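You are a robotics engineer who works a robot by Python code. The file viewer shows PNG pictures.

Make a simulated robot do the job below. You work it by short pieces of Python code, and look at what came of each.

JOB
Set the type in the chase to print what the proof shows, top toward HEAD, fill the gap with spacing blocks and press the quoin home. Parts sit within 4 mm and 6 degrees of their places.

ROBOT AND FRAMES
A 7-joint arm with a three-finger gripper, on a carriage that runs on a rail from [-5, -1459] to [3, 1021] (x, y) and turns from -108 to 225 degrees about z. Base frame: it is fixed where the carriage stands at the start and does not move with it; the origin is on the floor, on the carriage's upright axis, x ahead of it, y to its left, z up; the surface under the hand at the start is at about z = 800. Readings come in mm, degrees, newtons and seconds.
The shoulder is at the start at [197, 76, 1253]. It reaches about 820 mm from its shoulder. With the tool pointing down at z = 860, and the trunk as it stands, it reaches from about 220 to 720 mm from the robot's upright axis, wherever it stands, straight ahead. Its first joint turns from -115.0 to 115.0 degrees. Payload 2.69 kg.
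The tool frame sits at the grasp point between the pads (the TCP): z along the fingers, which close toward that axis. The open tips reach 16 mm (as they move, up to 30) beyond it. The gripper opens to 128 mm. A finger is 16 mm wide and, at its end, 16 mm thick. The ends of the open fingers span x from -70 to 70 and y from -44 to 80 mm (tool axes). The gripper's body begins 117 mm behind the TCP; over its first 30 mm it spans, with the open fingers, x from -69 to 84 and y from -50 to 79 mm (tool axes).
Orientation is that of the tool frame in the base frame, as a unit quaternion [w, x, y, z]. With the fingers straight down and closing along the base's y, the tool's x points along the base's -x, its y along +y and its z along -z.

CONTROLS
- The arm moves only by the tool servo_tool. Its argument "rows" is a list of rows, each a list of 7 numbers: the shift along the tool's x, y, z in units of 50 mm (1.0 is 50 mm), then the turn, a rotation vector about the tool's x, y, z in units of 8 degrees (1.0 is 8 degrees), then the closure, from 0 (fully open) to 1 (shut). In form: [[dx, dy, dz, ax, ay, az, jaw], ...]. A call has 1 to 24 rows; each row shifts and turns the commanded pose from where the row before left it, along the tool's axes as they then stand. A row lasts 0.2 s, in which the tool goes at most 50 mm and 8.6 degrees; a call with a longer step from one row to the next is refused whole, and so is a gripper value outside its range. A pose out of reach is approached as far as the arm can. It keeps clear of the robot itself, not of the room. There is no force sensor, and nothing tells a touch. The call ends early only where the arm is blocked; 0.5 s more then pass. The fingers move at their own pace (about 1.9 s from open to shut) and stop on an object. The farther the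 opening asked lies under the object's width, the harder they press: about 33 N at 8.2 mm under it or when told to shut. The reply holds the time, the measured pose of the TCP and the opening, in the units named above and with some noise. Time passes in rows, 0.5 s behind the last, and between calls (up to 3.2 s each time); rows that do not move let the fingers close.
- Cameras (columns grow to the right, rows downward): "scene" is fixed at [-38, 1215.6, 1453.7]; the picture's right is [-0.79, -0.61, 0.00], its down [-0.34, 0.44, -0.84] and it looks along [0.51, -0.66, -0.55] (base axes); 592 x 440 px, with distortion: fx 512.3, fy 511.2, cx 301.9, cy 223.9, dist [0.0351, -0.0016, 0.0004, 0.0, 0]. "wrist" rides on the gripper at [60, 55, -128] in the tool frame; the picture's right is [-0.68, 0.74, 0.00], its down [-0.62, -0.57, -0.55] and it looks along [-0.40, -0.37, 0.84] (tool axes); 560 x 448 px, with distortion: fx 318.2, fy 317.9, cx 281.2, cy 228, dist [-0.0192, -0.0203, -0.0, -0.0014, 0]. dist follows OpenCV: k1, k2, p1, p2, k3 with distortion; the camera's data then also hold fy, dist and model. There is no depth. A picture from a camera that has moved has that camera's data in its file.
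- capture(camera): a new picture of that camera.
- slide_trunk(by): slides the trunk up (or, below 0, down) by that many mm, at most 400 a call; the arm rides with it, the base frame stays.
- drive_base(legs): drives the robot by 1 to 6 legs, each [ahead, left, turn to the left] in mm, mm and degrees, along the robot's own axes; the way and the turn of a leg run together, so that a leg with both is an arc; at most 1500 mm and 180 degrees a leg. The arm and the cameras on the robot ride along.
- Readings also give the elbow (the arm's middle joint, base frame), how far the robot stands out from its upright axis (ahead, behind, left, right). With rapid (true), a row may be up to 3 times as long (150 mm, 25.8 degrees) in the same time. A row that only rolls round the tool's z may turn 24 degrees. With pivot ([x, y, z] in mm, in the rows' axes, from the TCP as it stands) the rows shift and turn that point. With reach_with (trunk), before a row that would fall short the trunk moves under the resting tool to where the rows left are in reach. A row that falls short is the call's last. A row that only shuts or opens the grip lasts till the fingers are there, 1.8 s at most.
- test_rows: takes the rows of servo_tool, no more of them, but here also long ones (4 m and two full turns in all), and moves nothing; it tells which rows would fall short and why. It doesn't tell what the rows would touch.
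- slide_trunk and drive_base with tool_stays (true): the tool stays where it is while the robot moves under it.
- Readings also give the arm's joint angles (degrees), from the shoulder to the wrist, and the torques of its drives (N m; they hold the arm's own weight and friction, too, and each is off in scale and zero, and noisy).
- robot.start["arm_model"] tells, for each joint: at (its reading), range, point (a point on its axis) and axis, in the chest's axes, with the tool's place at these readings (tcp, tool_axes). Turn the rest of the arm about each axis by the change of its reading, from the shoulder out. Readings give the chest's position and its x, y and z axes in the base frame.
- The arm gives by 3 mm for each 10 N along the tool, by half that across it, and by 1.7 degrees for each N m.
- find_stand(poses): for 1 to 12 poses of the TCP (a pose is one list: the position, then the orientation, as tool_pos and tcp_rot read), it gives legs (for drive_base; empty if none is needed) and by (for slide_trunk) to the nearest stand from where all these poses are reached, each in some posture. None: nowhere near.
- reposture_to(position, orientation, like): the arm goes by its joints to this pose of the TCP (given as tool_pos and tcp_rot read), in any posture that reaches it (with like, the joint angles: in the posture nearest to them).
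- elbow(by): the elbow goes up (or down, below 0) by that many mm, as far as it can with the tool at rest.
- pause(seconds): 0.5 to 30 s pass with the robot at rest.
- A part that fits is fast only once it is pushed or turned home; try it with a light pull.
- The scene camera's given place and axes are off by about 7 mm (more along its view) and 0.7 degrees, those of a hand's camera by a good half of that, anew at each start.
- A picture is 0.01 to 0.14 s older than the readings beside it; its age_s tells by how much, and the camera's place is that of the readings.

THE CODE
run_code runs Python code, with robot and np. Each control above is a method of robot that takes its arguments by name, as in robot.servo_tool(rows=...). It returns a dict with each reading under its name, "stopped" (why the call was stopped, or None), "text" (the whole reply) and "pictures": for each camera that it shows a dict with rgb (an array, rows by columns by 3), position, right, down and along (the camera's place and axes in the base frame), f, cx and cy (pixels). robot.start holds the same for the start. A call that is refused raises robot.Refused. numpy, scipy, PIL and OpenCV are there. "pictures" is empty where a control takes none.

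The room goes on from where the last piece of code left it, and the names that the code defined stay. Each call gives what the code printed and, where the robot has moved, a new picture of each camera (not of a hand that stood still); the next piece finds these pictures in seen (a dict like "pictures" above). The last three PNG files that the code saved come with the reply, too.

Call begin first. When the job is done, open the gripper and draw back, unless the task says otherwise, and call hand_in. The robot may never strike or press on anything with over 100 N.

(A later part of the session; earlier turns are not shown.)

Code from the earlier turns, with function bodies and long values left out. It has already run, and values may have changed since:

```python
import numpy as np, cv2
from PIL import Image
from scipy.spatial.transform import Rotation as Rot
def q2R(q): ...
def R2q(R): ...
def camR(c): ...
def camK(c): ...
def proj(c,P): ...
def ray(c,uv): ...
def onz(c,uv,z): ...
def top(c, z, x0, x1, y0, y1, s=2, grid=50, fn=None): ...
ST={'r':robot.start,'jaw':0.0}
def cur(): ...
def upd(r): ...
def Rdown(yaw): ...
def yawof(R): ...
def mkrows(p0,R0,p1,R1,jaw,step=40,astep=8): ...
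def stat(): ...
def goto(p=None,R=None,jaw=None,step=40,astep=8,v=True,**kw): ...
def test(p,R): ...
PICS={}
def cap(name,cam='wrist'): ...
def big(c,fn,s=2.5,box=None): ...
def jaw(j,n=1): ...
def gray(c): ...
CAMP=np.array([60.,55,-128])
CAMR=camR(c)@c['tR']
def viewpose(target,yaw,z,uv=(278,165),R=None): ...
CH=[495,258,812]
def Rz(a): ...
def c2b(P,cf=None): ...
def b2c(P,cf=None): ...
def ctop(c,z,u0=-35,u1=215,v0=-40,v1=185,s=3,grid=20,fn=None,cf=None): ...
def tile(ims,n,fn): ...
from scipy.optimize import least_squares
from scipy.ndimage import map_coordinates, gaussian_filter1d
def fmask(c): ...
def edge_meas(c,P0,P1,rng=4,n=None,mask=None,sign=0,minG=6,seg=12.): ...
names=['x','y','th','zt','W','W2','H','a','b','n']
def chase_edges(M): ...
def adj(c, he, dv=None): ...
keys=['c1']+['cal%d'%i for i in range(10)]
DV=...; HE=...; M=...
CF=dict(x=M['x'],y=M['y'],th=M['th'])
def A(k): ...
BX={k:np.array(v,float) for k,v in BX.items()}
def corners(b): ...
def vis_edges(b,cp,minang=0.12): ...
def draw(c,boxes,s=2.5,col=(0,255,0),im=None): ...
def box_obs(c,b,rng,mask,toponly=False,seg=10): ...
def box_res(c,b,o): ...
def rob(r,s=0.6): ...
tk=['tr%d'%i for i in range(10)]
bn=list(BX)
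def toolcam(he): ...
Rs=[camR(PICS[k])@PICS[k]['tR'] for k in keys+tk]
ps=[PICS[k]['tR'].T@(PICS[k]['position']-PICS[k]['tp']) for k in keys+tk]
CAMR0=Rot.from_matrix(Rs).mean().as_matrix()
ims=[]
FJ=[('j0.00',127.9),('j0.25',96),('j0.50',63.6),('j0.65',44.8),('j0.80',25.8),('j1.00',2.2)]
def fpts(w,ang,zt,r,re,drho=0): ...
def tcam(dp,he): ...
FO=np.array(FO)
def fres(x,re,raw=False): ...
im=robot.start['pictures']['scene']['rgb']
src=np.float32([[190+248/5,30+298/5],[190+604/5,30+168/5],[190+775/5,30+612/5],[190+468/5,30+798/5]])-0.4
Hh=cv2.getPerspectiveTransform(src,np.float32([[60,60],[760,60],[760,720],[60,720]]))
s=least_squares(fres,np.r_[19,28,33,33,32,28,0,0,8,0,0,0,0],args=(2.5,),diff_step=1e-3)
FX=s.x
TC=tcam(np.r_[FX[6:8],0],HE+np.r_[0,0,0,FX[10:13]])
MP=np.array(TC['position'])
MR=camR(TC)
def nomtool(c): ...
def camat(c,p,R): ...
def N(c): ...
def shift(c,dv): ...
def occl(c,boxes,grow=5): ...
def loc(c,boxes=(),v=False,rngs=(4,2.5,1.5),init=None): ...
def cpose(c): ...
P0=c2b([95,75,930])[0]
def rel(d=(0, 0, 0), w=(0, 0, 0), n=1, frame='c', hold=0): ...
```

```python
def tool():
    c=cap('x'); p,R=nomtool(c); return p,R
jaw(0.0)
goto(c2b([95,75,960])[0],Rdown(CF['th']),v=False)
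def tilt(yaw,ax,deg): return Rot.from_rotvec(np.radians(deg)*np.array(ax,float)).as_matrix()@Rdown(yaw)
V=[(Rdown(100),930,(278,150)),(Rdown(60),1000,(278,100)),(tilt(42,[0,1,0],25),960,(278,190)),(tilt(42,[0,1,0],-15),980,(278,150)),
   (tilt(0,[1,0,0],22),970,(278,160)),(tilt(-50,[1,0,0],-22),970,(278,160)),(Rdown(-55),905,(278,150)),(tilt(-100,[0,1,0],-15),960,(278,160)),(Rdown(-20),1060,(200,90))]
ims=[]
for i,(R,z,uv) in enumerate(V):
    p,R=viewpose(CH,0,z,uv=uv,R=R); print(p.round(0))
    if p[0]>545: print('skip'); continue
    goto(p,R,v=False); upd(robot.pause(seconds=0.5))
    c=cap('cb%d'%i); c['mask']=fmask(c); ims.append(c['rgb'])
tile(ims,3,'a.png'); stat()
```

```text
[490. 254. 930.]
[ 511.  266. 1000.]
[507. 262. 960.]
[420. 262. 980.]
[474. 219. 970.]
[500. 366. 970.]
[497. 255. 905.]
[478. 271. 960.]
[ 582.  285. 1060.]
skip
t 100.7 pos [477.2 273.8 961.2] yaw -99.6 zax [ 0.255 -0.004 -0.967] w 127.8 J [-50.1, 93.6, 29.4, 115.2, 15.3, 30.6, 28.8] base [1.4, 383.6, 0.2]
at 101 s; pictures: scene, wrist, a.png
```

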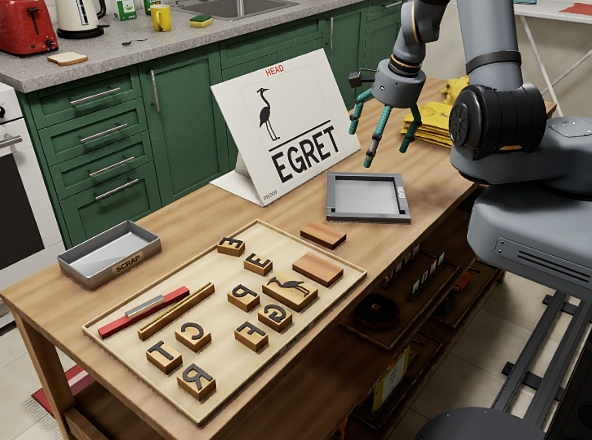

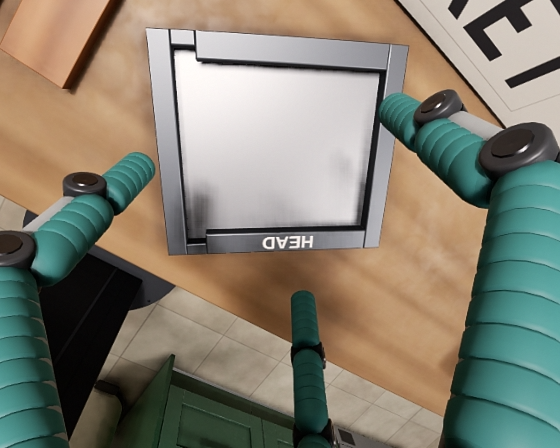

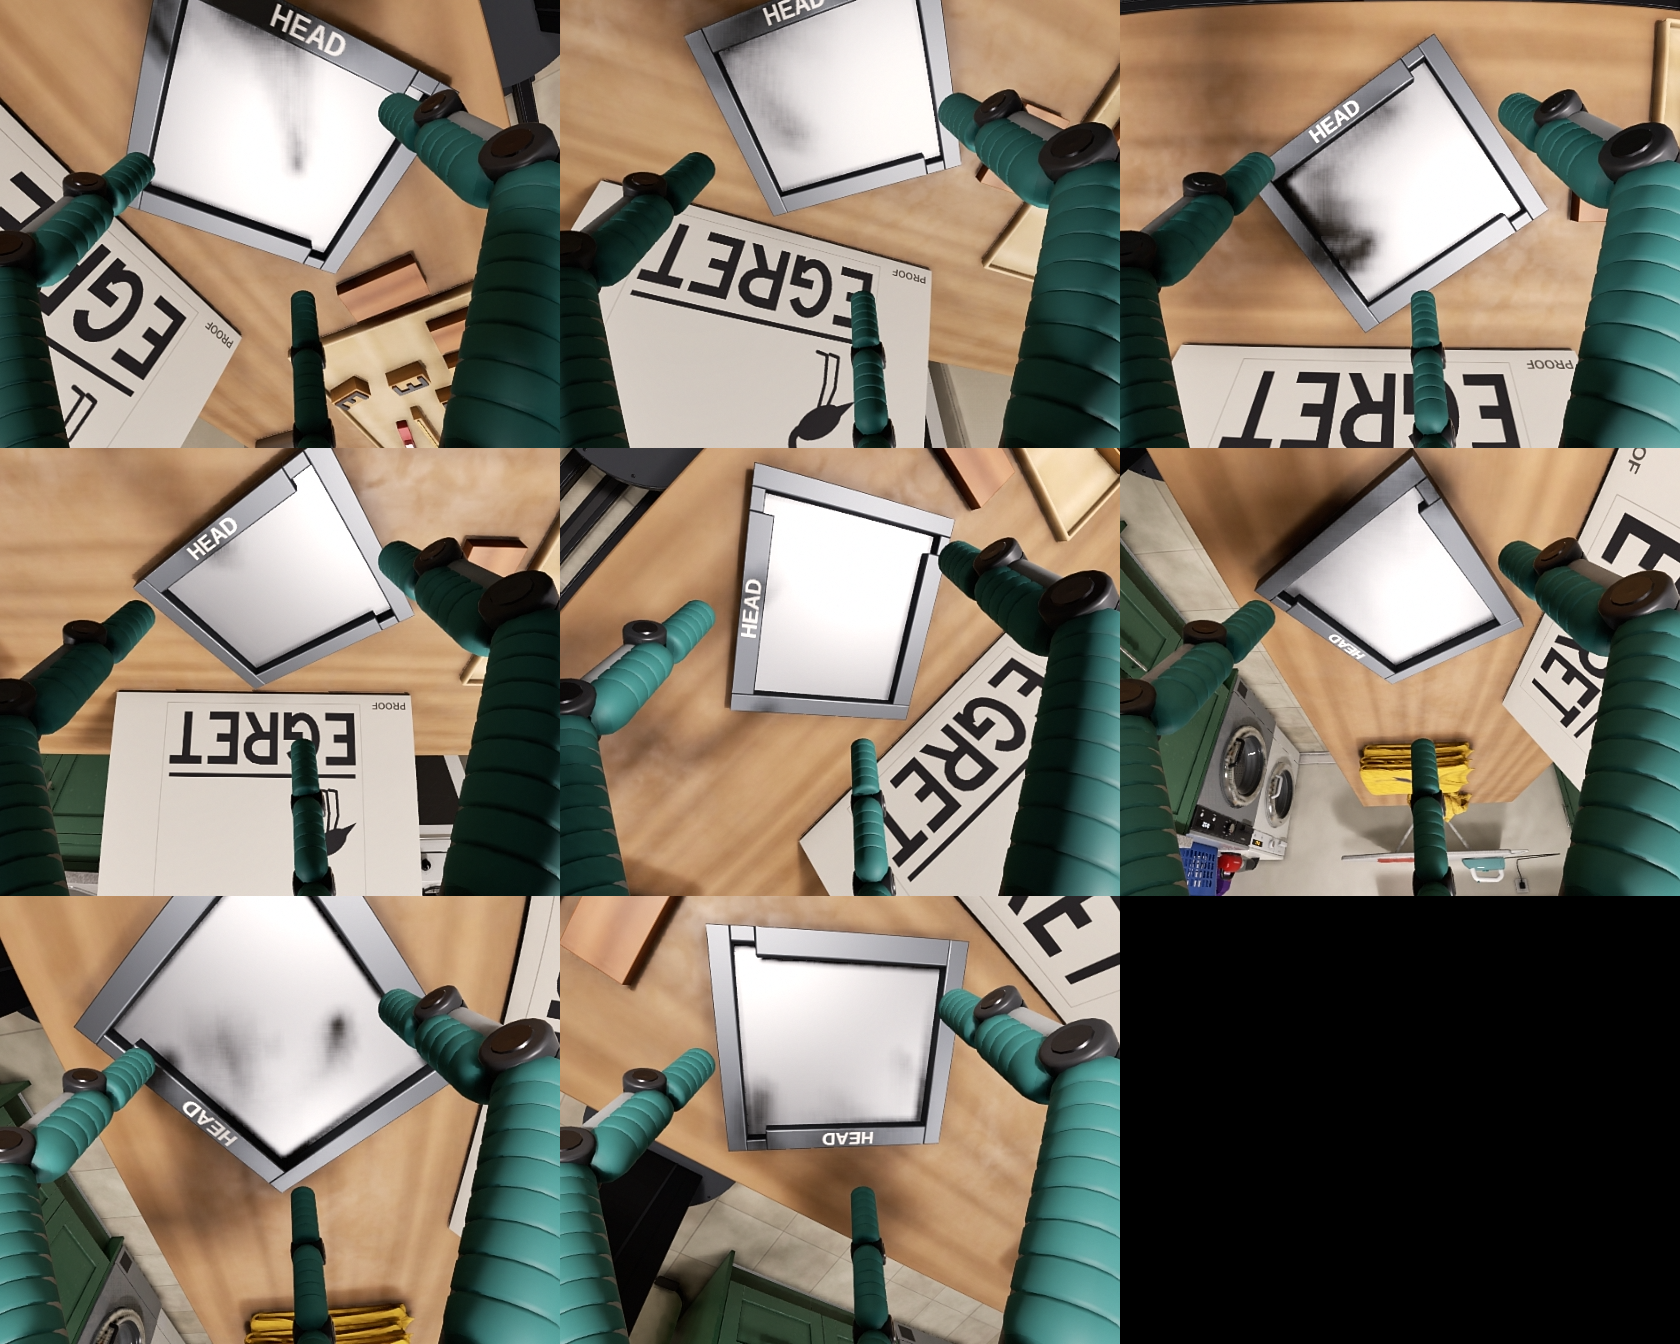

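```python
keys2=keys+['cb%d'%i for i in range(8)]
def N0(c): return camat(c,*nomtool(c))
def fitall(sig,asig):
    m=dict(M); he=HE.copy(); dvs=np.zeros((len(keys2),6)); off=np.zeros(3)
    def cam(i,he,dv,off):
        d=dv.copy()
        if keys2[i].startswith('cb'): d[:3]+=off
        return adj(PICS[keys2[i]],he,d)
    for rng in [3,2,1.5]:
        E=chase_edges(m); obs=[]
        for i,k in enumerate(keys2):
            c=cam(i,he,dvs[i],off); L=[]
            for ei,(p,q) in enumerate(E):
                for t,px,nn,G in edge_meas(c,p,q,rng,mask=c['mask']): L.append((ei,t,*px,*nn))
            obs.append(np.array(L))
        def res(x,raw=False):
            mm=dict(zip(names,x[:10])); E=np.array(chase_edges(mm)); out=[]
            D=x[19:].reshape(-1,6)
            for i in range(len(keys2)):
                o=obs[i]; e=E[o[:,0].astype(int)]; P=e[:,0]+o[:,1:2]*(e[:,1]-e[:,0])
                out.append(((proj(cam(i,x[10:16],D[i],x[16:19]),P)-o[:,2:4])*o[:,4:6]).sum(1))
            r=np.concatenate(out)
            if raw: return r
            return np.r_[rob(r)*.5,(D/np.r_[[sig]*3,[asig]*3]).ravel(),x[10:16]/np.array([4,4,4,.5,.5,.5]),x[16:19]/2]
        s=least_squares(res,np.r_[[m[k] for k in names],he,off,dvs.ravel()],max_nfev=15); x=s.x
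        m=dict(zip(names,x[:10])); he=x[10:16]; off=x[16:19]; dvs=x[19:].reshape(-1,6)
    r=res(x,True); print(sig,'cost',round(s.cost,1),'med',np.median(abs(r)).round(3),x[:10].round(2),he.round(2),off.round(2),'dv rms',dvs.std(0).round(2))
    print('  mount',(CAMP+CAMR0.T@he[:3]).round(2),'sd',np.sqrt(np.diag(np.linalg.inv(s.jac.T@s.jac)))[:19].round(2))
    return m,he,off,dvs
f1=fitall(0.7,0.15); f2=fitall(0.02,0.005)
print(f1[3].round(2))
```

```text
0.7 cost 120.3 med 0.306 [611.17 227.64 124.98 815.85 161.15 180.34 150.76  16.96  19.66   9.41] [ 1.66  0.36 -4.61  0.27 -0.01  0.35] [-0.02  0.18 -0.15] dv rms [0.35 0.39 0.27 0.07 0.05 0.04]
  mount [  60.52   57.73 -132.06] sd [0.66 0.68 0.29 1.08 0.81 0.87 0.73 0.12 0.13 0.26 0.77 0.84 1.62 0.1  0.18 0.24 0.39 0.39 0.4 ]
0.02 cost 170.3 med 0.433 [611.3  228.52 125.41 815.42 161.02 180.1  150.7   17.13  19.69   9.47] [ 1.64 -0.61 -4.16  0.39 -0.11  0.77] [-0.   -0.05 -0.01] dv rms [0. 0. 0. 0. 0. 0.]
  mount [  60.94   58.1  -131.14] sd [0.28 0.31 0.13 0.3  0.46 0.43 0.36 0.11 0.1  0.25 0.4  0.41 0.67 0.07 0.08 0.13 0.1  0.1  0.2 ]
[[ 0.79 -0.36 -0.19 -0.04 -0.1   0.04]
 [ 0.08 -0.03  0.06 -0.01  0.02 -0.01]
 [-0.45  0.48 -0.56  0.12  0.02  0.08]
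 [-0.24 -0.08 -0.14  0.01 -0.02 -0.06]
 [ 0.31  0.11  0.4   0.04 -0.05 -0.03]
 [-0.25  0.4  -0.12  0.07  0.02  0.  ]
 [ 0.05  0.15 -0.13  0.04  0.01  0.05]
 [ 0.21  0.03  0.15  0.02 -0.04 -0.01]
 [-0.16 -0.78  0.14 -0.1  -0.05  0.07]
 [ 0.17 -0.37  0.5   0.02  0.01 -0.02]
 [-0.51  0.44 -0.07  0.1   0.03 -0.04]
 [-0.44 -0.05 -0.16 -0.   -0.02 -0.03]
 [ 0.21 -0.68  0.3  -0.1  -0.06 -0.  ]
 [-0.27  0.08 -0.24  0.02  0.05 -0.01]
 [-0.35  0.81 -0.08  0.14  0.06  0.03]
 [ 0.66 -0.13 -0.23 -0.02 -0.09 -0.01]
 [ 0.32  0.14  0.47 -0.08 -0.08 -0.03]
 [ 0.01  0.2   0.12  0.02 -0.03  0.01]
 [-0.15 -0.34 -0.19 -0.03  0.02 -0.01]]
at 101 s; pictures: none, as the robot has not moved
```

```python
M,HE,_,dvs=f1
for k,d in zip(keys2,dvs): DV[k]=d
CF=dict(x=M['x'],y=M['y'],th=M['th'])
s=least_squares(fres,np.r_[16,25,29,30,29,27,0,0,8,0,0,0,0],args=(2.,),diff_step=1e-3)
FX=s.x; print(FX.round(2))
TC=tcam(np.r_[FX[6:8],0],HE+np.r_[0,0,0,FX[10:13]]); MP=np.array(TC['position']); MR=camR(TC); print(MP)
for n in bn: BX[n][5:7]+=4.8
def fitboxes(BX,tk,bn,rngs=(2.5,1.5,1.2)):
    B0={k:v.copy() for k,v in BX.items()}
    for rng in rngs:
        obs={(k,n):box_obs(A(k),BX[n],rng,PICS[k]['mask']) for k in tk for n in bn}
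        def res(x,raw=False):
            out=[];pri=[]
            for i,k in enumerate(tk):
                dv=x[7*len(bn)+6*i:][:6]; c=adj(PICS[k],HE,dv); pri.append(dv/np.array([.5,.5,.5,.1,.1,.1]))
                for j,n in enumerate(bn): out.append(box_res(c,x[7*j:7*j+7],obs[k,n]))
            r=np.concatenate(out)
            if raw: return r
            return np.concatenate([rob(r)*.5]+pri+[(x[7*j:7*j+7]-B0[n])/5 for j,n in enumerate(bn)])
        x=np.r_[np.concatenate([BX[n] for n in bn]),np.concatenate([DV[k] for k in tk])]
        x=least_squares(res,x,max_nfev=12).x
        for j,n in enumerate(bn): BX[n]=x[7*j:7*j+7]
        for i,k in enumerate(tk): DV[k]=x[7*len(bn)+6*i:][:6]
BX['E1'][3:]=[29.9,49.3,823.6,804.2]; BX['F'][3:]=[29,49.3,823.6,804.2]; BX['Q'][3:]=[17,168,815,804]; BX['Ru'][3:]=[11.5,161,823.6,804.2]; BX['S2'][3:]=[52,87.3,815.7,800.2]
fitboxes(BX,tk,bn)
for n in bn: print(n,BX[n].round(1))
goto(c2b([105,75,960])[0],Rdown(-55),v=False)
goto(c2b([105,75,850])[0],Rdown(-55),jaw=0.65)
for dz in [0,-6,-3,-2,-1,-1,-1,-1]:
    r=rel((0,0,dz),hold=1); c=loc(cap('x')); print(dz,cpose(c).round(2),r['tool_pos'][2],r['gripper_width'],r['joint torques'])
```

```text
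[16.73 25.7  29.74 30.45 29.84 27.01 -0.87 -0.03  7.85  0.01  0.02  0.09 -0.21]
[  59.64871517   57.70402117 -132.0553999 ]
T [476.  900.9  -1.1  31.1  48.9 822.7 803.4]
R [399.5 902.4  -1.   33.5  49.5 823.9 804.2]
G [396.2 722.6  -1.   35.2  49.3 823.4 804.1]
E1 [518.3 630.5   6.2  27.7  48.2 824.1 801.9]
E2 [602.5 621.7  19.6  29.8  48.7 823.1 803.7]
Hn [419.8 652.4  -0.9  57.2  87.2 823.5 804.2]
S1 [418.4 567.7  -1.1  51.8  87.4 819.8 804.6]
S2 [484.6 461.7  -0.7  55.4  87.3 814.9 801.7]
Ru [542.2 815.   89.   10.7 161.6 822.3 800.1]
C [475.  841.1  -1.   35.4  49.2 822.8 803.6]
F [396.1 783.3  -1.   27.4  47.  824.8 801.8]
P [473.  721.3  -1.   33.5  49.1 823.4 804. ]
Q [587.9 849.9  80.4  17.3 167.4 816.8 802.2]
Qh [588.3 849.9  80.4  12.1  68.9 825.1 816.1]
t 104.0 pos [491.  270.7 848.2] yaw -55.0 zax [ 0.004 -0.    -1.   ] w 44.5 J [-42.3, 77.4, 52.6, 102.0, -7.0, 29.2, 12.2] base [1.4, 383.6, 0.2]
0 [ 104.26   74.69  847.49 -179.78   -0.2    -0.26] 848.3 44.5 [-0.02, -0.47, -13.92, -2.81, -0.02, 0.04, 0.02]
-6 [ 104.02   75.55  843.23 -179.89   -0.14   -0.29] 843.2 44.5 [-0.51, -0.62, -13.37, -3.1, 0.12, -0.03, 0.08]
-3 [ 104.51   75.23  839.1  -179.83   -0.11   -0.25] 840.0 44.5 [-0.18, 0.15, -13.81, -2.62, 0.04, -0.09, 0.04]
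-2 [ 104.55   75.14  837.93 -179.86   -0.14   -0.23] 837.9 44.5 [-0.03, -0.21, -13.93, -2.38, -0.02, -0.01, 0.04]
-1 [ 104.47   74.21  836.47 -179.91   -0.16   -0.17] 837.5 44.5 [-0.27, -0.15, -13.54, -2.82, -0.04, 0.05, 0.04]
-1 [ 104.57   75.07  835.61 -179.78   -0.15   -0.31] 837.0 44.5 [0.37, -0.17, -13.69, -2.52, 0.11, -0.02, 0.01]
-1 [ 104.33   75.09  834.35 -179.88   -0.1    -0.2 ] 834.0 44.5 [-0.2, -0.2, -13.79, -2.49, -0.03, 0.03, 0.0]
-1 [ 104.51   75.25  833.36 -179.86   -0.14   -0.28] 833.8 44.5 [0.11, -0.31, -14.01, -2.84, 0.06, -0.06, 0.04]
at 108 s; pictures: scene, wrist
```

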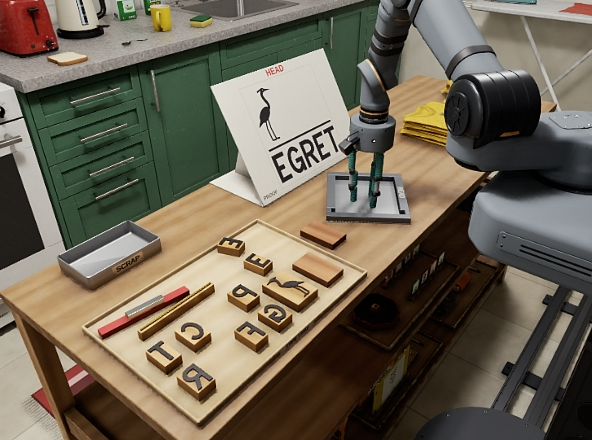

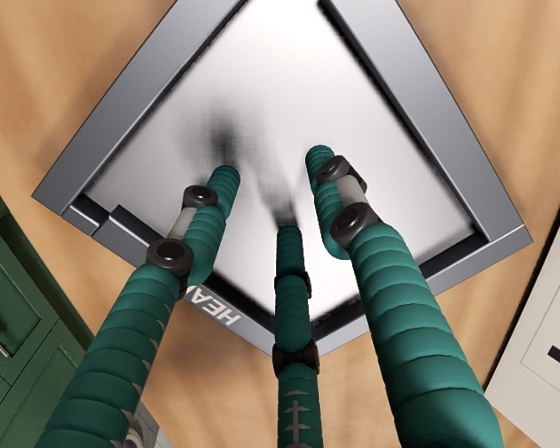

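```python
z0=833.4
for i in range(7):
    r=rel((0,0,-1),hold=1); c=loc(cap('x')); z=cpose(c)[2]; print(z0-i-1,cpose(c).round(2),r['tool_pos'][2],r['gripper_width'],r['joint torques'])
    if z-(z0-i-1)>2 or r['joint torques'][2]>-11: break
for i in range(3):
    r=rel((0,0,2),hold=1); c=loc(cap('x')); print(cpose(c).round(2),r['tool_pos'][2],r['gripper_width'],r['joint torques'])
```

```text
832.4 [ 105.28   75.22  832.55 -179.87   -0.11   -0.15] 833.5 44.5 [0.51, -0.56, -13.96, -2.85, 0.01, 0.1, -0.05]
831.4 [ 105.1    75.2   832.56 -179.84   -0.13   -0.17] 833.4 44.5 [0.52, -0.61, -12.85, -2.44, -0.05, 0.15, 0.04]
830.4 [ 104.99   75.16  832.43 -179.87   -0.04   -0.08] 833.4 44.5 [0.46, -0.19, -11.8, -1.82, -0.06, 0.04, 0.05]
[ 104.96   75.16  832.48 -179.88   -0.07   -0.1 ] 833.4 44.5 [-0.14, 0.25, -14.01, -2.36, 0.12, -0.07, -0.05]
[ 105.85   75.38  835.32 -179.89   -0.11   -0.24] 834.8 44.5 [0.56, -0.54, -13.72, -2.84, -0.03, 0.12, -0.01]
[ 105.58   75.33  836.4  -179.84   -0.1    -0.28] 836.8 44.5 [-0.05, -0.29, -14.2, -2.47, -0.03, 0.12, -0.02]
at 112 s; pictures: scene, wrist
```

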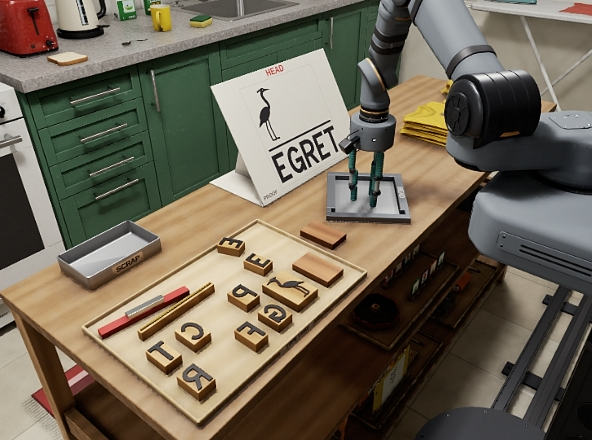

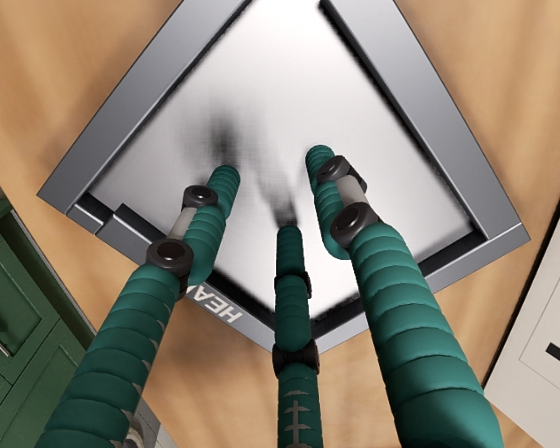

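```python
rel((0,0,16)); rel((0,-55,0),n=2,hold=1)
c=loc(cap('x')); z0=cpose(c)[2]; print(cpose(c).round(2))
rel((0,0,849-z0))
for i in range(7):
    r=rel((0,0,-1),hold=1); c=loc(cap('x')); z=cpose(c)[2]; print(849-i-1,cpose(c).round(2),r['tool_pos'][2],r['gripper_width'],r['joint torques'])
    if z-(849-i-1)>2.5 or r['joint torques'][2]>-12.5: break
rel((0,0,40)); stat()
```

```text
[ 104.57   21.01  853.28 -179.78   -0.12   -0.2 ]
848 [ 103.74   20.61  847.44 -179.9    -0.06   -0.19] 848.2 44.5 [0.11, -0.47, -14.33, -3.02, 0.03, 0.08, -0.01]
847 [ 104.77   20.62  846.47 -179.84   -0.1    -0.29] 847.2 44.5 [-0.26, -0.12, -14.38, -3.13, 0.03, 0.06, 0.03]
846 [ 104.8    20.71  846.26 -179.83   -0.11   -0.38] 847.0 44.5 [-0.21, 0.02, -13.98, -2.88, 0.16, -0.08, -0.03]
845 [ 104.94   20.86  846.05 -179.85   -0.26   -0.52] 846.8 44.5 [-1.0, 0.08, -12.26, -1.61, 0.09, 0.31, -0.03]
t 117.0 pos [537.3 303.4 883.8] yaw -54.9 zax [ 0.007  0.001 -1.   ] w 44.5 J [-40.8, 68.2, 49.2, 97.0, -9.7, 38.9, 17.3] base [1.4, 383.7, 0.2]
at 117 s; pictures: scene, wrist
```

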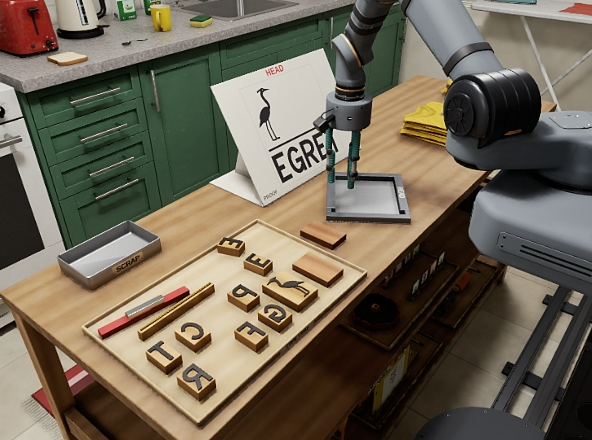

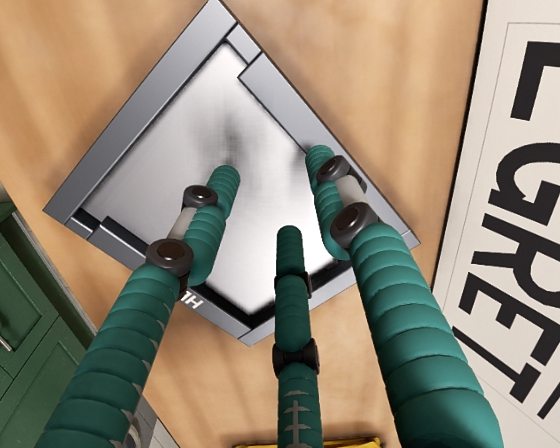

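```python
BED=801.9; WALL=815.9
def tipz(w): return float(np.interp(w,[2.2,14,25.8,35,44.8,54,63.6,80,96,127.9],[27.0,28.7,29.85,30.3,30.45,30.25,29.75,28.2,25.7,16.7]))
def jw(w): return float(np.clip(1-w/127.6,0,1))
def uyaw(R):
    y=yawof(R); return y+360 if y<-160 else y
def now(useloc=False,boxes=()):
    c=cap('x'); return loc(c,boxes) if useloc else N(c)
def travel(p,yaw,w=None,step=40,astep=12,v=True):
    c=now(); p0,R0=c['p'],c['R']; p=np.array(p,float); y0=uyaw(R0)
    if w is not None: ST['jaw']=jw(w)
    n=int(max(1,np.ceil(np.linalg.norm(p-p0)/step),np.ceil(abs(yaw-y0)/8.0)))
    rows=[];Rp=R0;pp=p0; E0=Rot.from_matrix(R0@Rdown(y0).T).as_rotvec()
    for i in range(1,n+1):
        f=i/n; Rn=Rot.from_rotvec(E0*(1-f)).as_matrix()@Rdown(y0+f*(yaw-y0)); pn=p0+f*(p-p0)
        rows.append([*map(float,Rp.T@(pn-pp)/50),*map(float,np.degrees(Rot.from_matrix(Rp.T@Rn).as_rotvec())/8),float(ST['jaw'])]); Rp=Rn;pp=pn
    rows.append([0,0,0,0,0,0,float(ST['jaw'])])
    for i in range(0,len(rows),24):
        r=upd(robot.servo_tool(rows=rows[i:i+24]))
        if r['stopped']: break
    if v: stat()
    return r
def settle(p,R,useloc=False,boxes=(),tol=0.5,atol=0.25,it=5,step=10,ztol=None):
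    p=np.array(p,float)
    for i in range(it+1):
        c=now(useloc,boxes); e=p-c['p']; w=np.degrees(Rot.from_matrix(R@c['R'].T).as_rotvec())
        if (abs(e[:2]).max()<tol and abs(e[2])<(ztol or tol) and abs(w).max()<atol) or i==it: break
        g=1 if i==0 else 0.8
        n=int(max(1,np.ceil(np.linalg.norm(e)/step),np.ceil(np.linalg.norm(w)/6)))
        r=rel(e*g,w*g,n=n,frame='b',hold=1)
        if r['stopped']: break
    print(' settle',i,'err',e.round(2),w.round(2))
    return c
def fitbox(c,b,free=(0,1,2),rngs=(5,3,2,1.5),mask=None,v=True):
    b=np.array(b,float).copy(); b0=b.copy(); mask=fmask(c) if mask is None else mask
    def mk(x):
        q=b0.copy()
        for i,d in zip(free,x):
            if i=='z': q[5:7]+=d
            else: q[i]+=d
        return q
    x=np.zeros(len(free))
    for rng in rngs:
        o=box_obs(c,mk(x),rng,mask,seg=5)
        x=least_squares(lambda x:np.r_[rob(box_res(c,mk(x),o)),x/4],x).x
    r=box_res(c,mk(x),o)
    if v: print(' fitbox n',len(o),'med',np.median(abs(r)).round(2),'d',x.round(2),mk(x).round(1))
    return mk(x)
def fingers(c,w,im,s,z=None):
    t=np.linspace(0,6.283,40); rho=w/2+8
    for ang in [90,-30,210]:
        P=c['p']+(np.c_[rho*np.cos(np.radians(ang))+8*np.cos(t),rho*np.sin(np.radians(ang))+8*np.sin(t),np.full(40,tipz(w))])@c['R'].T
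        if z is not None: P[:,2]=z
        px=(proj(c,P)+.5)*s-.5; cv2.polylines(im,[(px*16).astype(np.int32)],True,(255,0,255),1,cv2.LINE_AA,4)
def show(c,boxes,fn='a.png',w=None,z=None,crop=(110,40,450,330),s=4):
    im=draw(c,boxes,s)
    if w is not None: fingers(c,w,im,s,z)
    x0,y0,x1,y1=crop; im=im[y0*s:y1*s,x0*s:x1*s]
    if fn: Image.fromarray(im).save(fn)
    return im
DIM={'T':(31.2,49.3),'E1':(29.9,49.3),'E2':(29.9,49.3),'R':(33.5,49.3),'G':(35.2,49.3),'Hn':(57.2,87.3),'S1':(51.9,87.3),'S2':(51.9,87.3),'Ru':(11.0,161.4)}
for n in DIM: BX[n][3:5]=DIM[n]
for n in ['T','E1','E2','R','G','Hn','Ru']: BX[n][5:7]=[823.5,804]
BX['S2'][5:7]=[815.4,800]
def gopen(n): return 2*((DIM[n][0]/2+8)/0.866-8)
def gpose(n,b,flip=False):
    th=b[2]+(180 if flip else 0); yaw=(th-90+160)%360-160
    off=gopen(n)/2-b[4]/2
    return np.array(b[:2])-off*np.array([np.cos(np.radians(th)),np.sin(np.radians(th))]),yaw
travel([520,320,920],-55,v=False)
xy,yw=gpose('T',BX['T']); print(xy,yw,gopen('T'))
travel([*xy,920],yw,w=gopen('T')+10)
travel([*xy,872],yw)
c=now(); BX['T']=fitbox(c,BX['T']); show(c,[BX[k] for k in ['T','C','R','Ru']],w=gopen('T')+10,z=823.5);
```

```text
[481.43006726 900.80137001] -91.08660778678649 38.50346420323326
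t 121.6 pos [480.  900.7 924.4] yaw -91.0 zax [ 0.006 -0.    -1.   ] w 48.1 J [-61.6, 13.6, 68.6, 40.2, -24.7, 84.5, 114.8] base [1.4, 383.6, 0.2]
t 122.5 pos [482.  900.6 870.9] yaw -91.1 zax [ 0.     0.006 -1.   ] w 48.1 J [-61.4, 14.1, 75.2, 38.8, -21.7, 77.8, 116.6] base [1.4, 383.6, 0.2]
 fitbox n 22 med 0.38 d [ 0.31  0.15 -0.09] [476.3 901.1  -1.2  31.2  49.3 823.5 804. ]
at 123 s; pictures: scene, wrist, a.png
```

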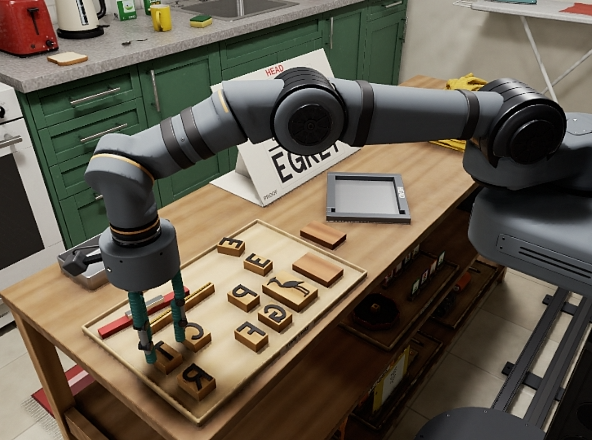

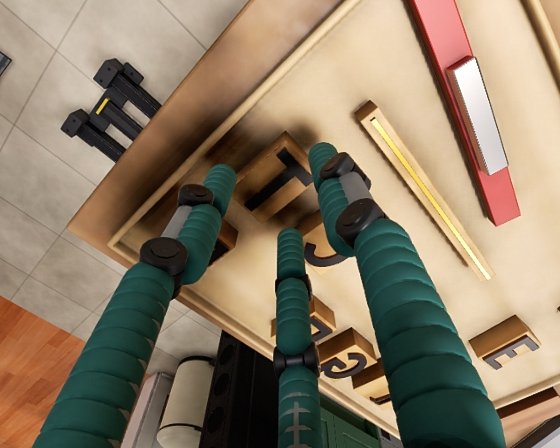

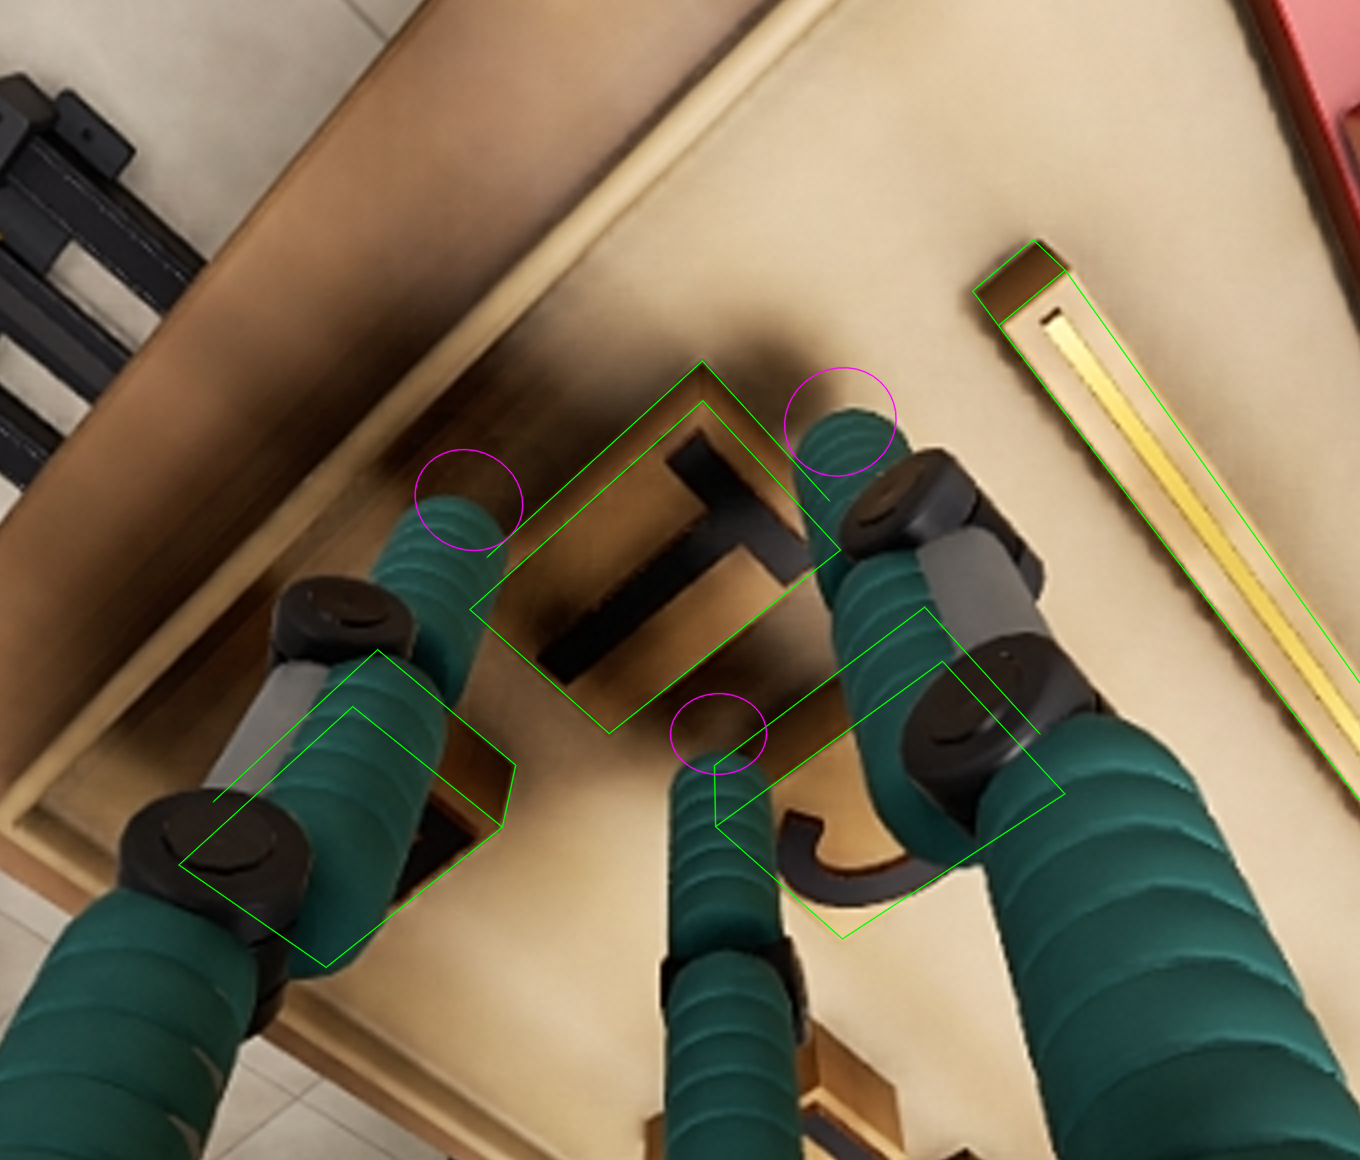

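```python
def setw(w,n=1):
    r=jaw(jw(w),n); return r
def grip(n,ov=9,sq=5,flip=False):
    xy,yw=gpose(n,BX[n],flip); z=BX[n][5]-ov+tipz(gopen(n))
    settle([*xy,z+ov+8],Rdown(yw),tol=0.8,it=2)
    c=settle([*xy,z],Rdown(yw),tol=0.6,it=4)
    r=setw(gopen(n)-sq); r=rel(hold=1); print('width',r['gripper_width'],'expected',round(gopen(n),1),r['joint torques'])
    c=now(); return c
c=grip('T'); b=fitbox(c,BX['T'],rngs=(3,2,1.5)); im1=show(c,[b],None,crop=(170,90,390,290))
def inhand(c,b):
    q=c['R'].T@(np.r_[b[:2],b[5]]-c['p']); return np.r_[q,(b[2]-90-yawof(c['R'])+180)%360-180]
print('in hand',inhand(c,b).round(2))
def held(c,H,n):
    p=c['p']+c['R']@H[:3]; return np.array([p[0],p[1],yawof(c['R'])+90+H[3],BX[n][3],BX[n][4],p[2],p[2]-(BX[n][5]-BX[n][6])])
H=inhand(c,b)
r=rel((0,0,40),n=4,hold=1); print(r['gripper_width'])
c=now(); b=fitbox(c,held(c,H,'T'),rngs=(3,2,1.5)); print('in hand',inhand(c,b).round(2))
im2=show(c,[b],None,crop=(170,90,390,290)); tile([im1,im2],2,'a.png')
```

```text
settle 2 err [-0.53 -1.5   0.76] [ 0.44 -0.19  0.05]
 settle 2 err [ 0.39  0.01 -0.33] [-0.24 -0.13  0.02]
width 38.0 expected 38.5 [0.01, -0.36, -17.34, -4.76, -0.04, 0.01, 0.04]
 fitbox n 14 med 0.22 d [-0.84  0.23 -0.47] [475.5 901.3  -1.6  31.2  49.3 823.5 804. ]
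in hand [ 0.11 -5.83 21.69 -0.46]
37.3
 fitbox n 11 med 0.34 d [ 0.17 -0.19  0.21] [475.9 901.6  -1.4  31.2  49.3 862.  842.5]
in hand [-0.08 -5.65 21.69 -0.25]
at 128 s; pictures: scene, wrist, a.png
```

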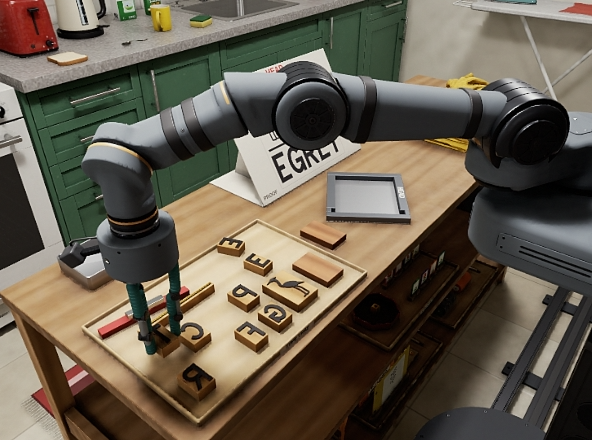

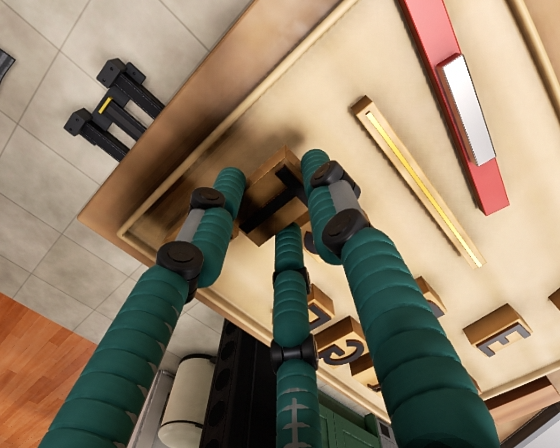

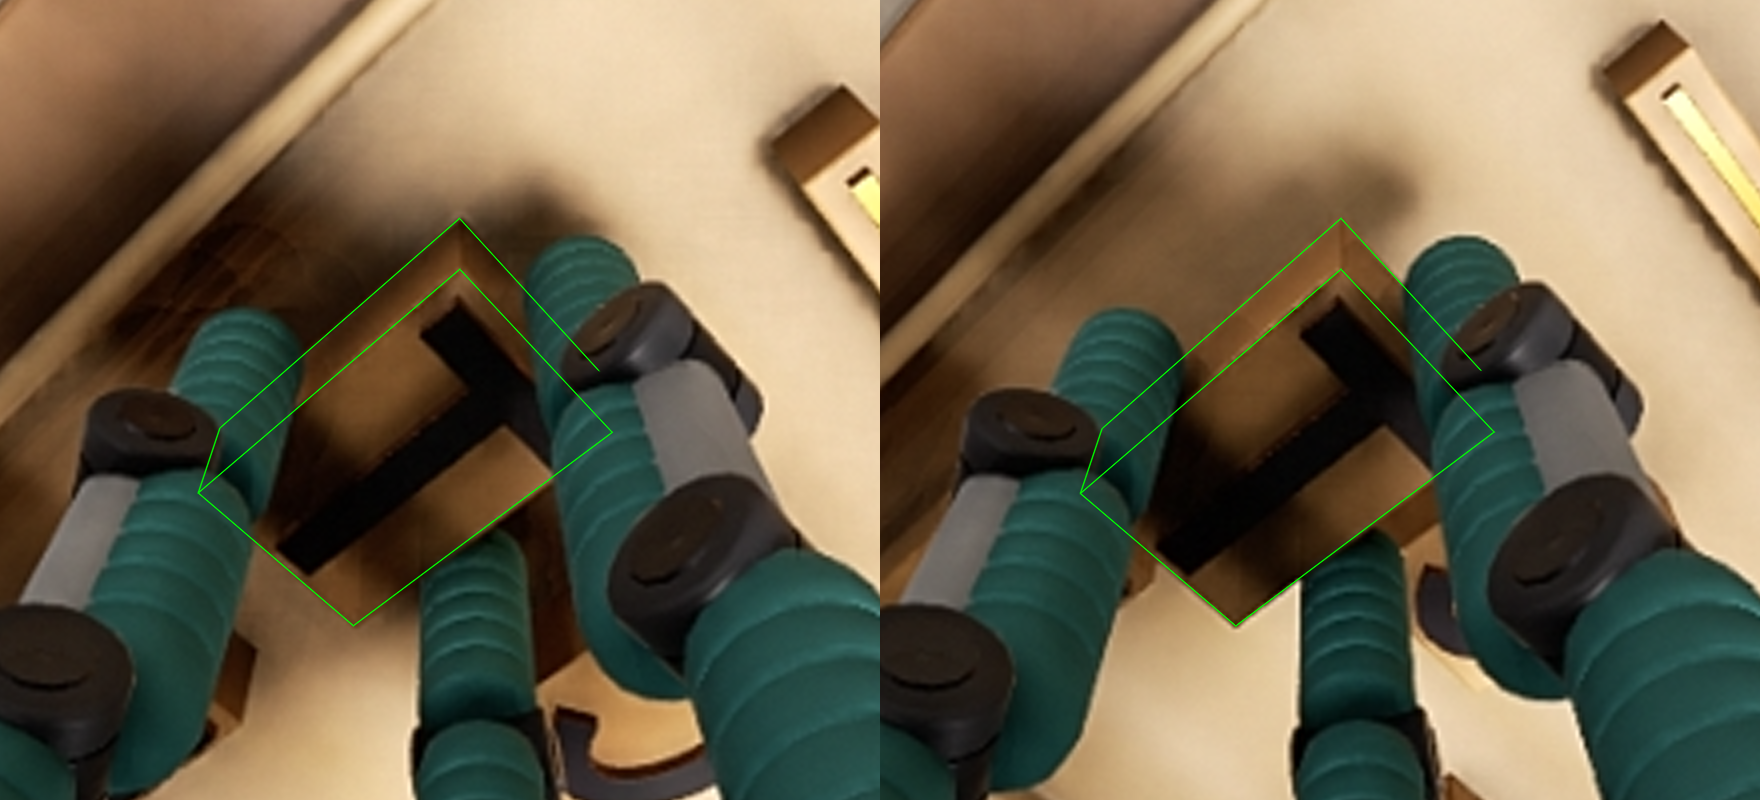

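```python
H=inhand(c,b)
PL={}
def ppose(n,H,u,v,gap,dth=0):
    yaw=CF['th']-H[3]+dth; R=Rdown(yaw); hgt=BX[n][5]-BX[n][6]
    return c2b([u,v,BED+gap+hgt])[0]-R@H[:3],R,yaw
def cbox(b): 
    q=b2c([b[0],b[1],0])[0]; return np.array([q[0],q[1],(b[2]-CF['th']-90+90)%180-90,q[0]-b[3]/2,q[0]+b[3]/2,q[1]-b[4]/2,q[1]+b[4]/2,b[6]-BED]).round(2)
def hover(n,H,u,v,gap=30,dth=0):
    c=now(); p,R,yw=ppose(n,H,u,v,gap,dth)
    if c['p'][2]<905: travel([*c['p'][:2],915],uyaw(c['R']),v=False)
    travel([*p[:2],915],yw); travel(p,yw,v=False)
    return look(n,H)
def look(n,H,fit=True):
    c0=now(); hb=held(c0,H,n); c=loc(c0['raw'] if 'raw' in c0 else PICS['x'],list(PL.values())+[hb],v=True)
    b=held(c,H,n)
    if fit: b=fitbox(c,b,rngs=(3,2,1.5)); print(' in hand',inhand(c,b).round(2))
    print(' chase',cbox(b),'w',ST['r']['gripper_width']); return c,b
c,b=hover('T',H,36.6,26.2)
show(c,[b]);
```

```text
t 135.4 pos [565.4 242.4 915.2] yaw 125.1 zax [ 0.001 -0.003 -1.   ] w 37.3 J [-2.5, 25.6, 41.0, 104.2, -10.5, 40.2, -158.4] base [1.4, 383.7, 0.2]
 loc n 96 med 0.37 dv [-0.41 -0.14 -0.47  0.   -0.05  0.13]
 fitbox n 15 med 0.15 d [-0.44 -0.06  0.6 ] [566.9 242.3 215.7  31.2  49.3 852.2 832.7]
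 in hand [-0.28 -5.26 21.69  0.35]
 chase [37.36 27.86  0.75 21.76 52.96  3.21 52.51 30.76] w 37.3
at 136 s; pictures: scene, wrist, a.png
```

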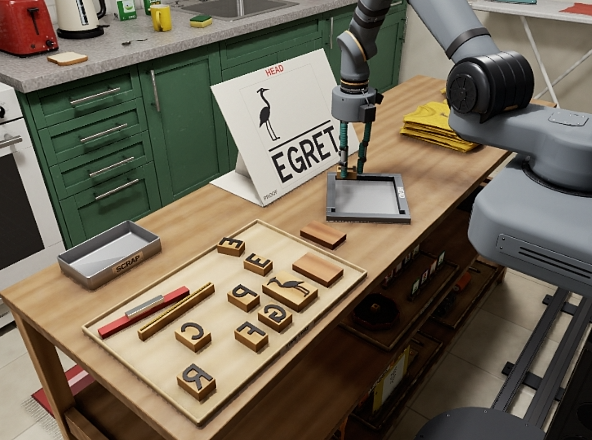

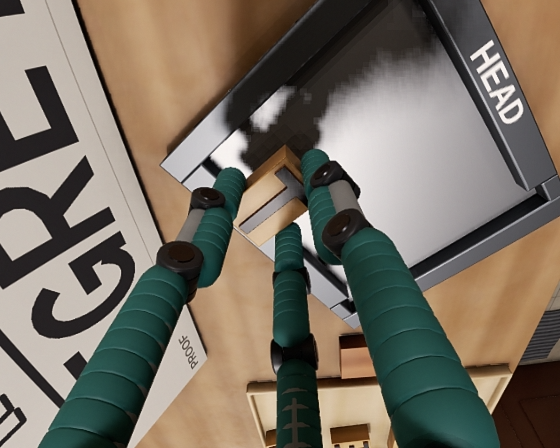

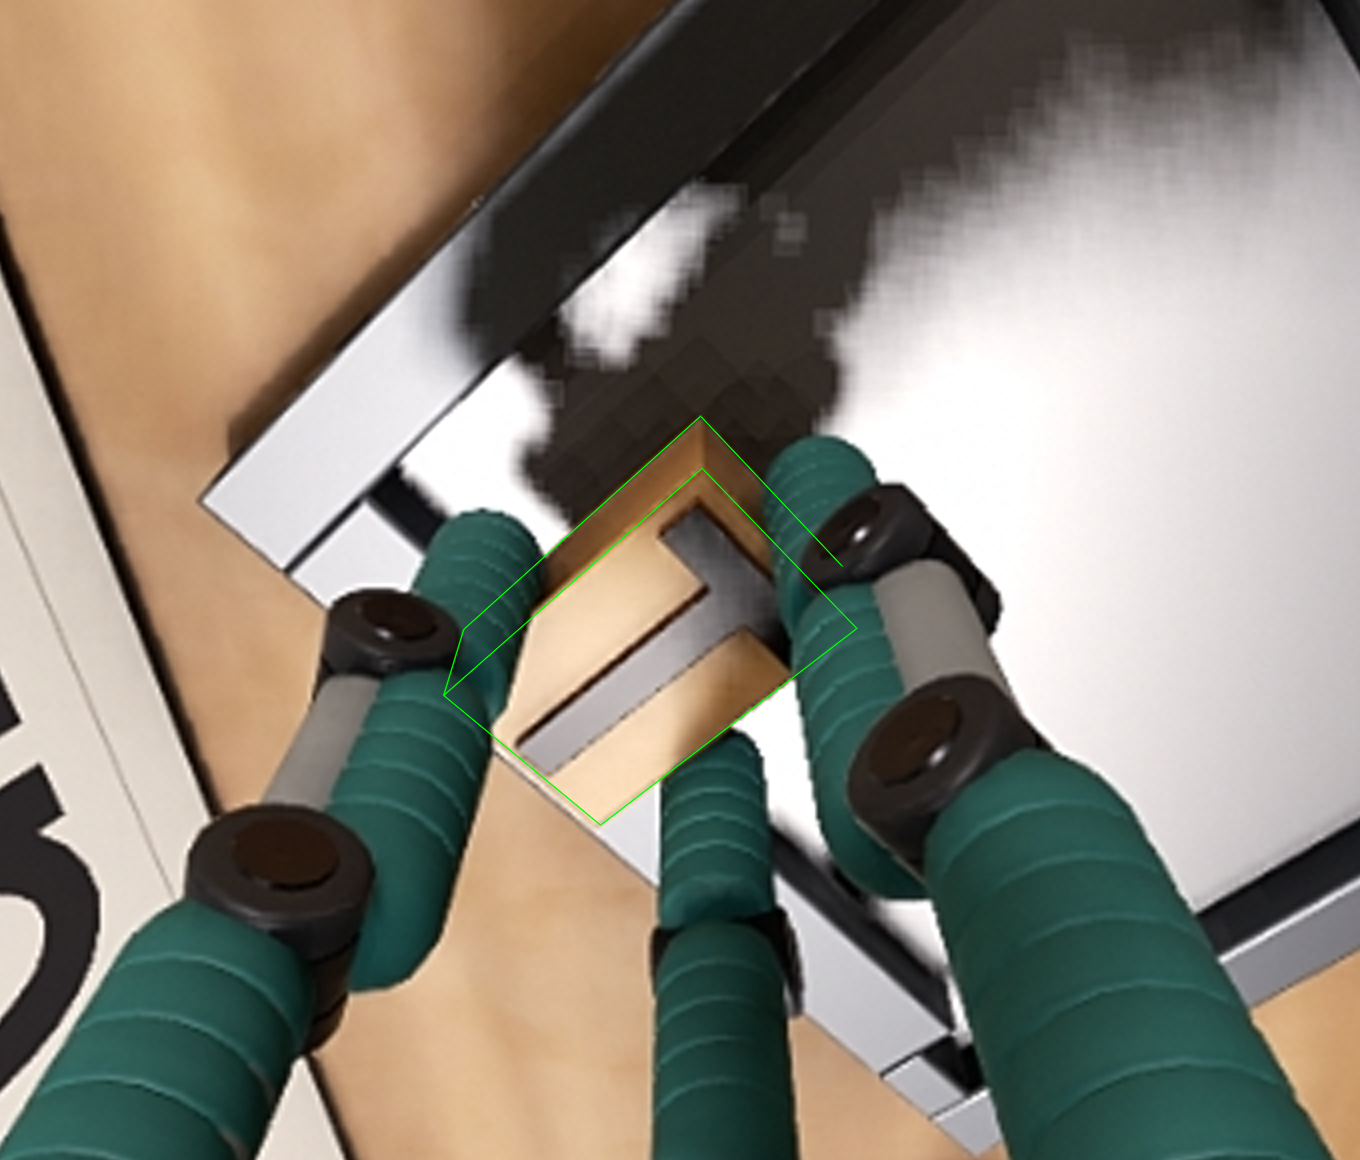

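```python
H=inhand(c,b)
def put(n,H,u,v,gap,tol=0.5,it=4,dth=0,ztol=None):
    p,R,yw=ppose(n,H,u,v,gap,dth); hb=held(dict(p=p,R=R),H,n)
    c=settle(p,R,True,list(PL.values())+[hb],tol=tol,it=it,ztol=ztol); print('  at',cbox(held(c,H,n)),ST['r']['joint torques']); return c
def release(n,H,op=5,lift=25):
    c=now(True,list(PL.values())); b=held(c,H,n); h=b[5]-b[6]; b[6]=BED; b[5]=BED+h
    setw(gopen(n)+op); r=rel(hold=1); print(' opened',r['gripper_width'])
    rel((0,0,lift),n=3,hold=1)
    c=now(True,list(PL.values())+[b]); b=fitbox(c,b,rngs=(3,2,1.5)); PL[n]=b; print(n,cbox(b)); return c
put('T',H,37,27.5,18,tol=1,it=1); put('T',H,37,27,6,tol=.8,it=2); put('T',H,37,25.6,0.4)
c=release('T',H); show(c,PL.values());
```

```text
settle 1 err [-1.47  0.83 -0.21] [-0.04  0.03 -0.27]
  at [35.5  26.75  0.27 19.9  51.1   2.1  51.4  18.22] [-0.42, -0.12, -13.25, -2.92, -0.03, -0.07, 0.01]
 settle 2 err [-0.99 -0.02  0.26] [-0.07  0.12  0.13]
  at [36.43 26.12 -0.13 20.83 52.03  1.47 50.77  5.76] [0.08, -0.19, -13.62, -2.84, 0.08, -0.06, -0.02]
 settle 2 err [-0.15  0.41 -0.33] [0.06 0.1  0.12]
  at [36.53 25.7  -0.12 20.93 52.13  1.05 50.35  0.74] [0.61, -0.8, -13.7, -2.74, 0.07, -0.02, 0.02]
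 opened 43.7
 fitbox n 19 med 0.25 d [ 0.63  0.12 -0.08] [569.8 242.9 214.8  31.2  49.3 821.4 801.9]
T [36.26 25.13 -0.2  20.66 51.86  0.48 49.78  0.  ]
at 142 s; pictures: scene, wrist, a.png
```

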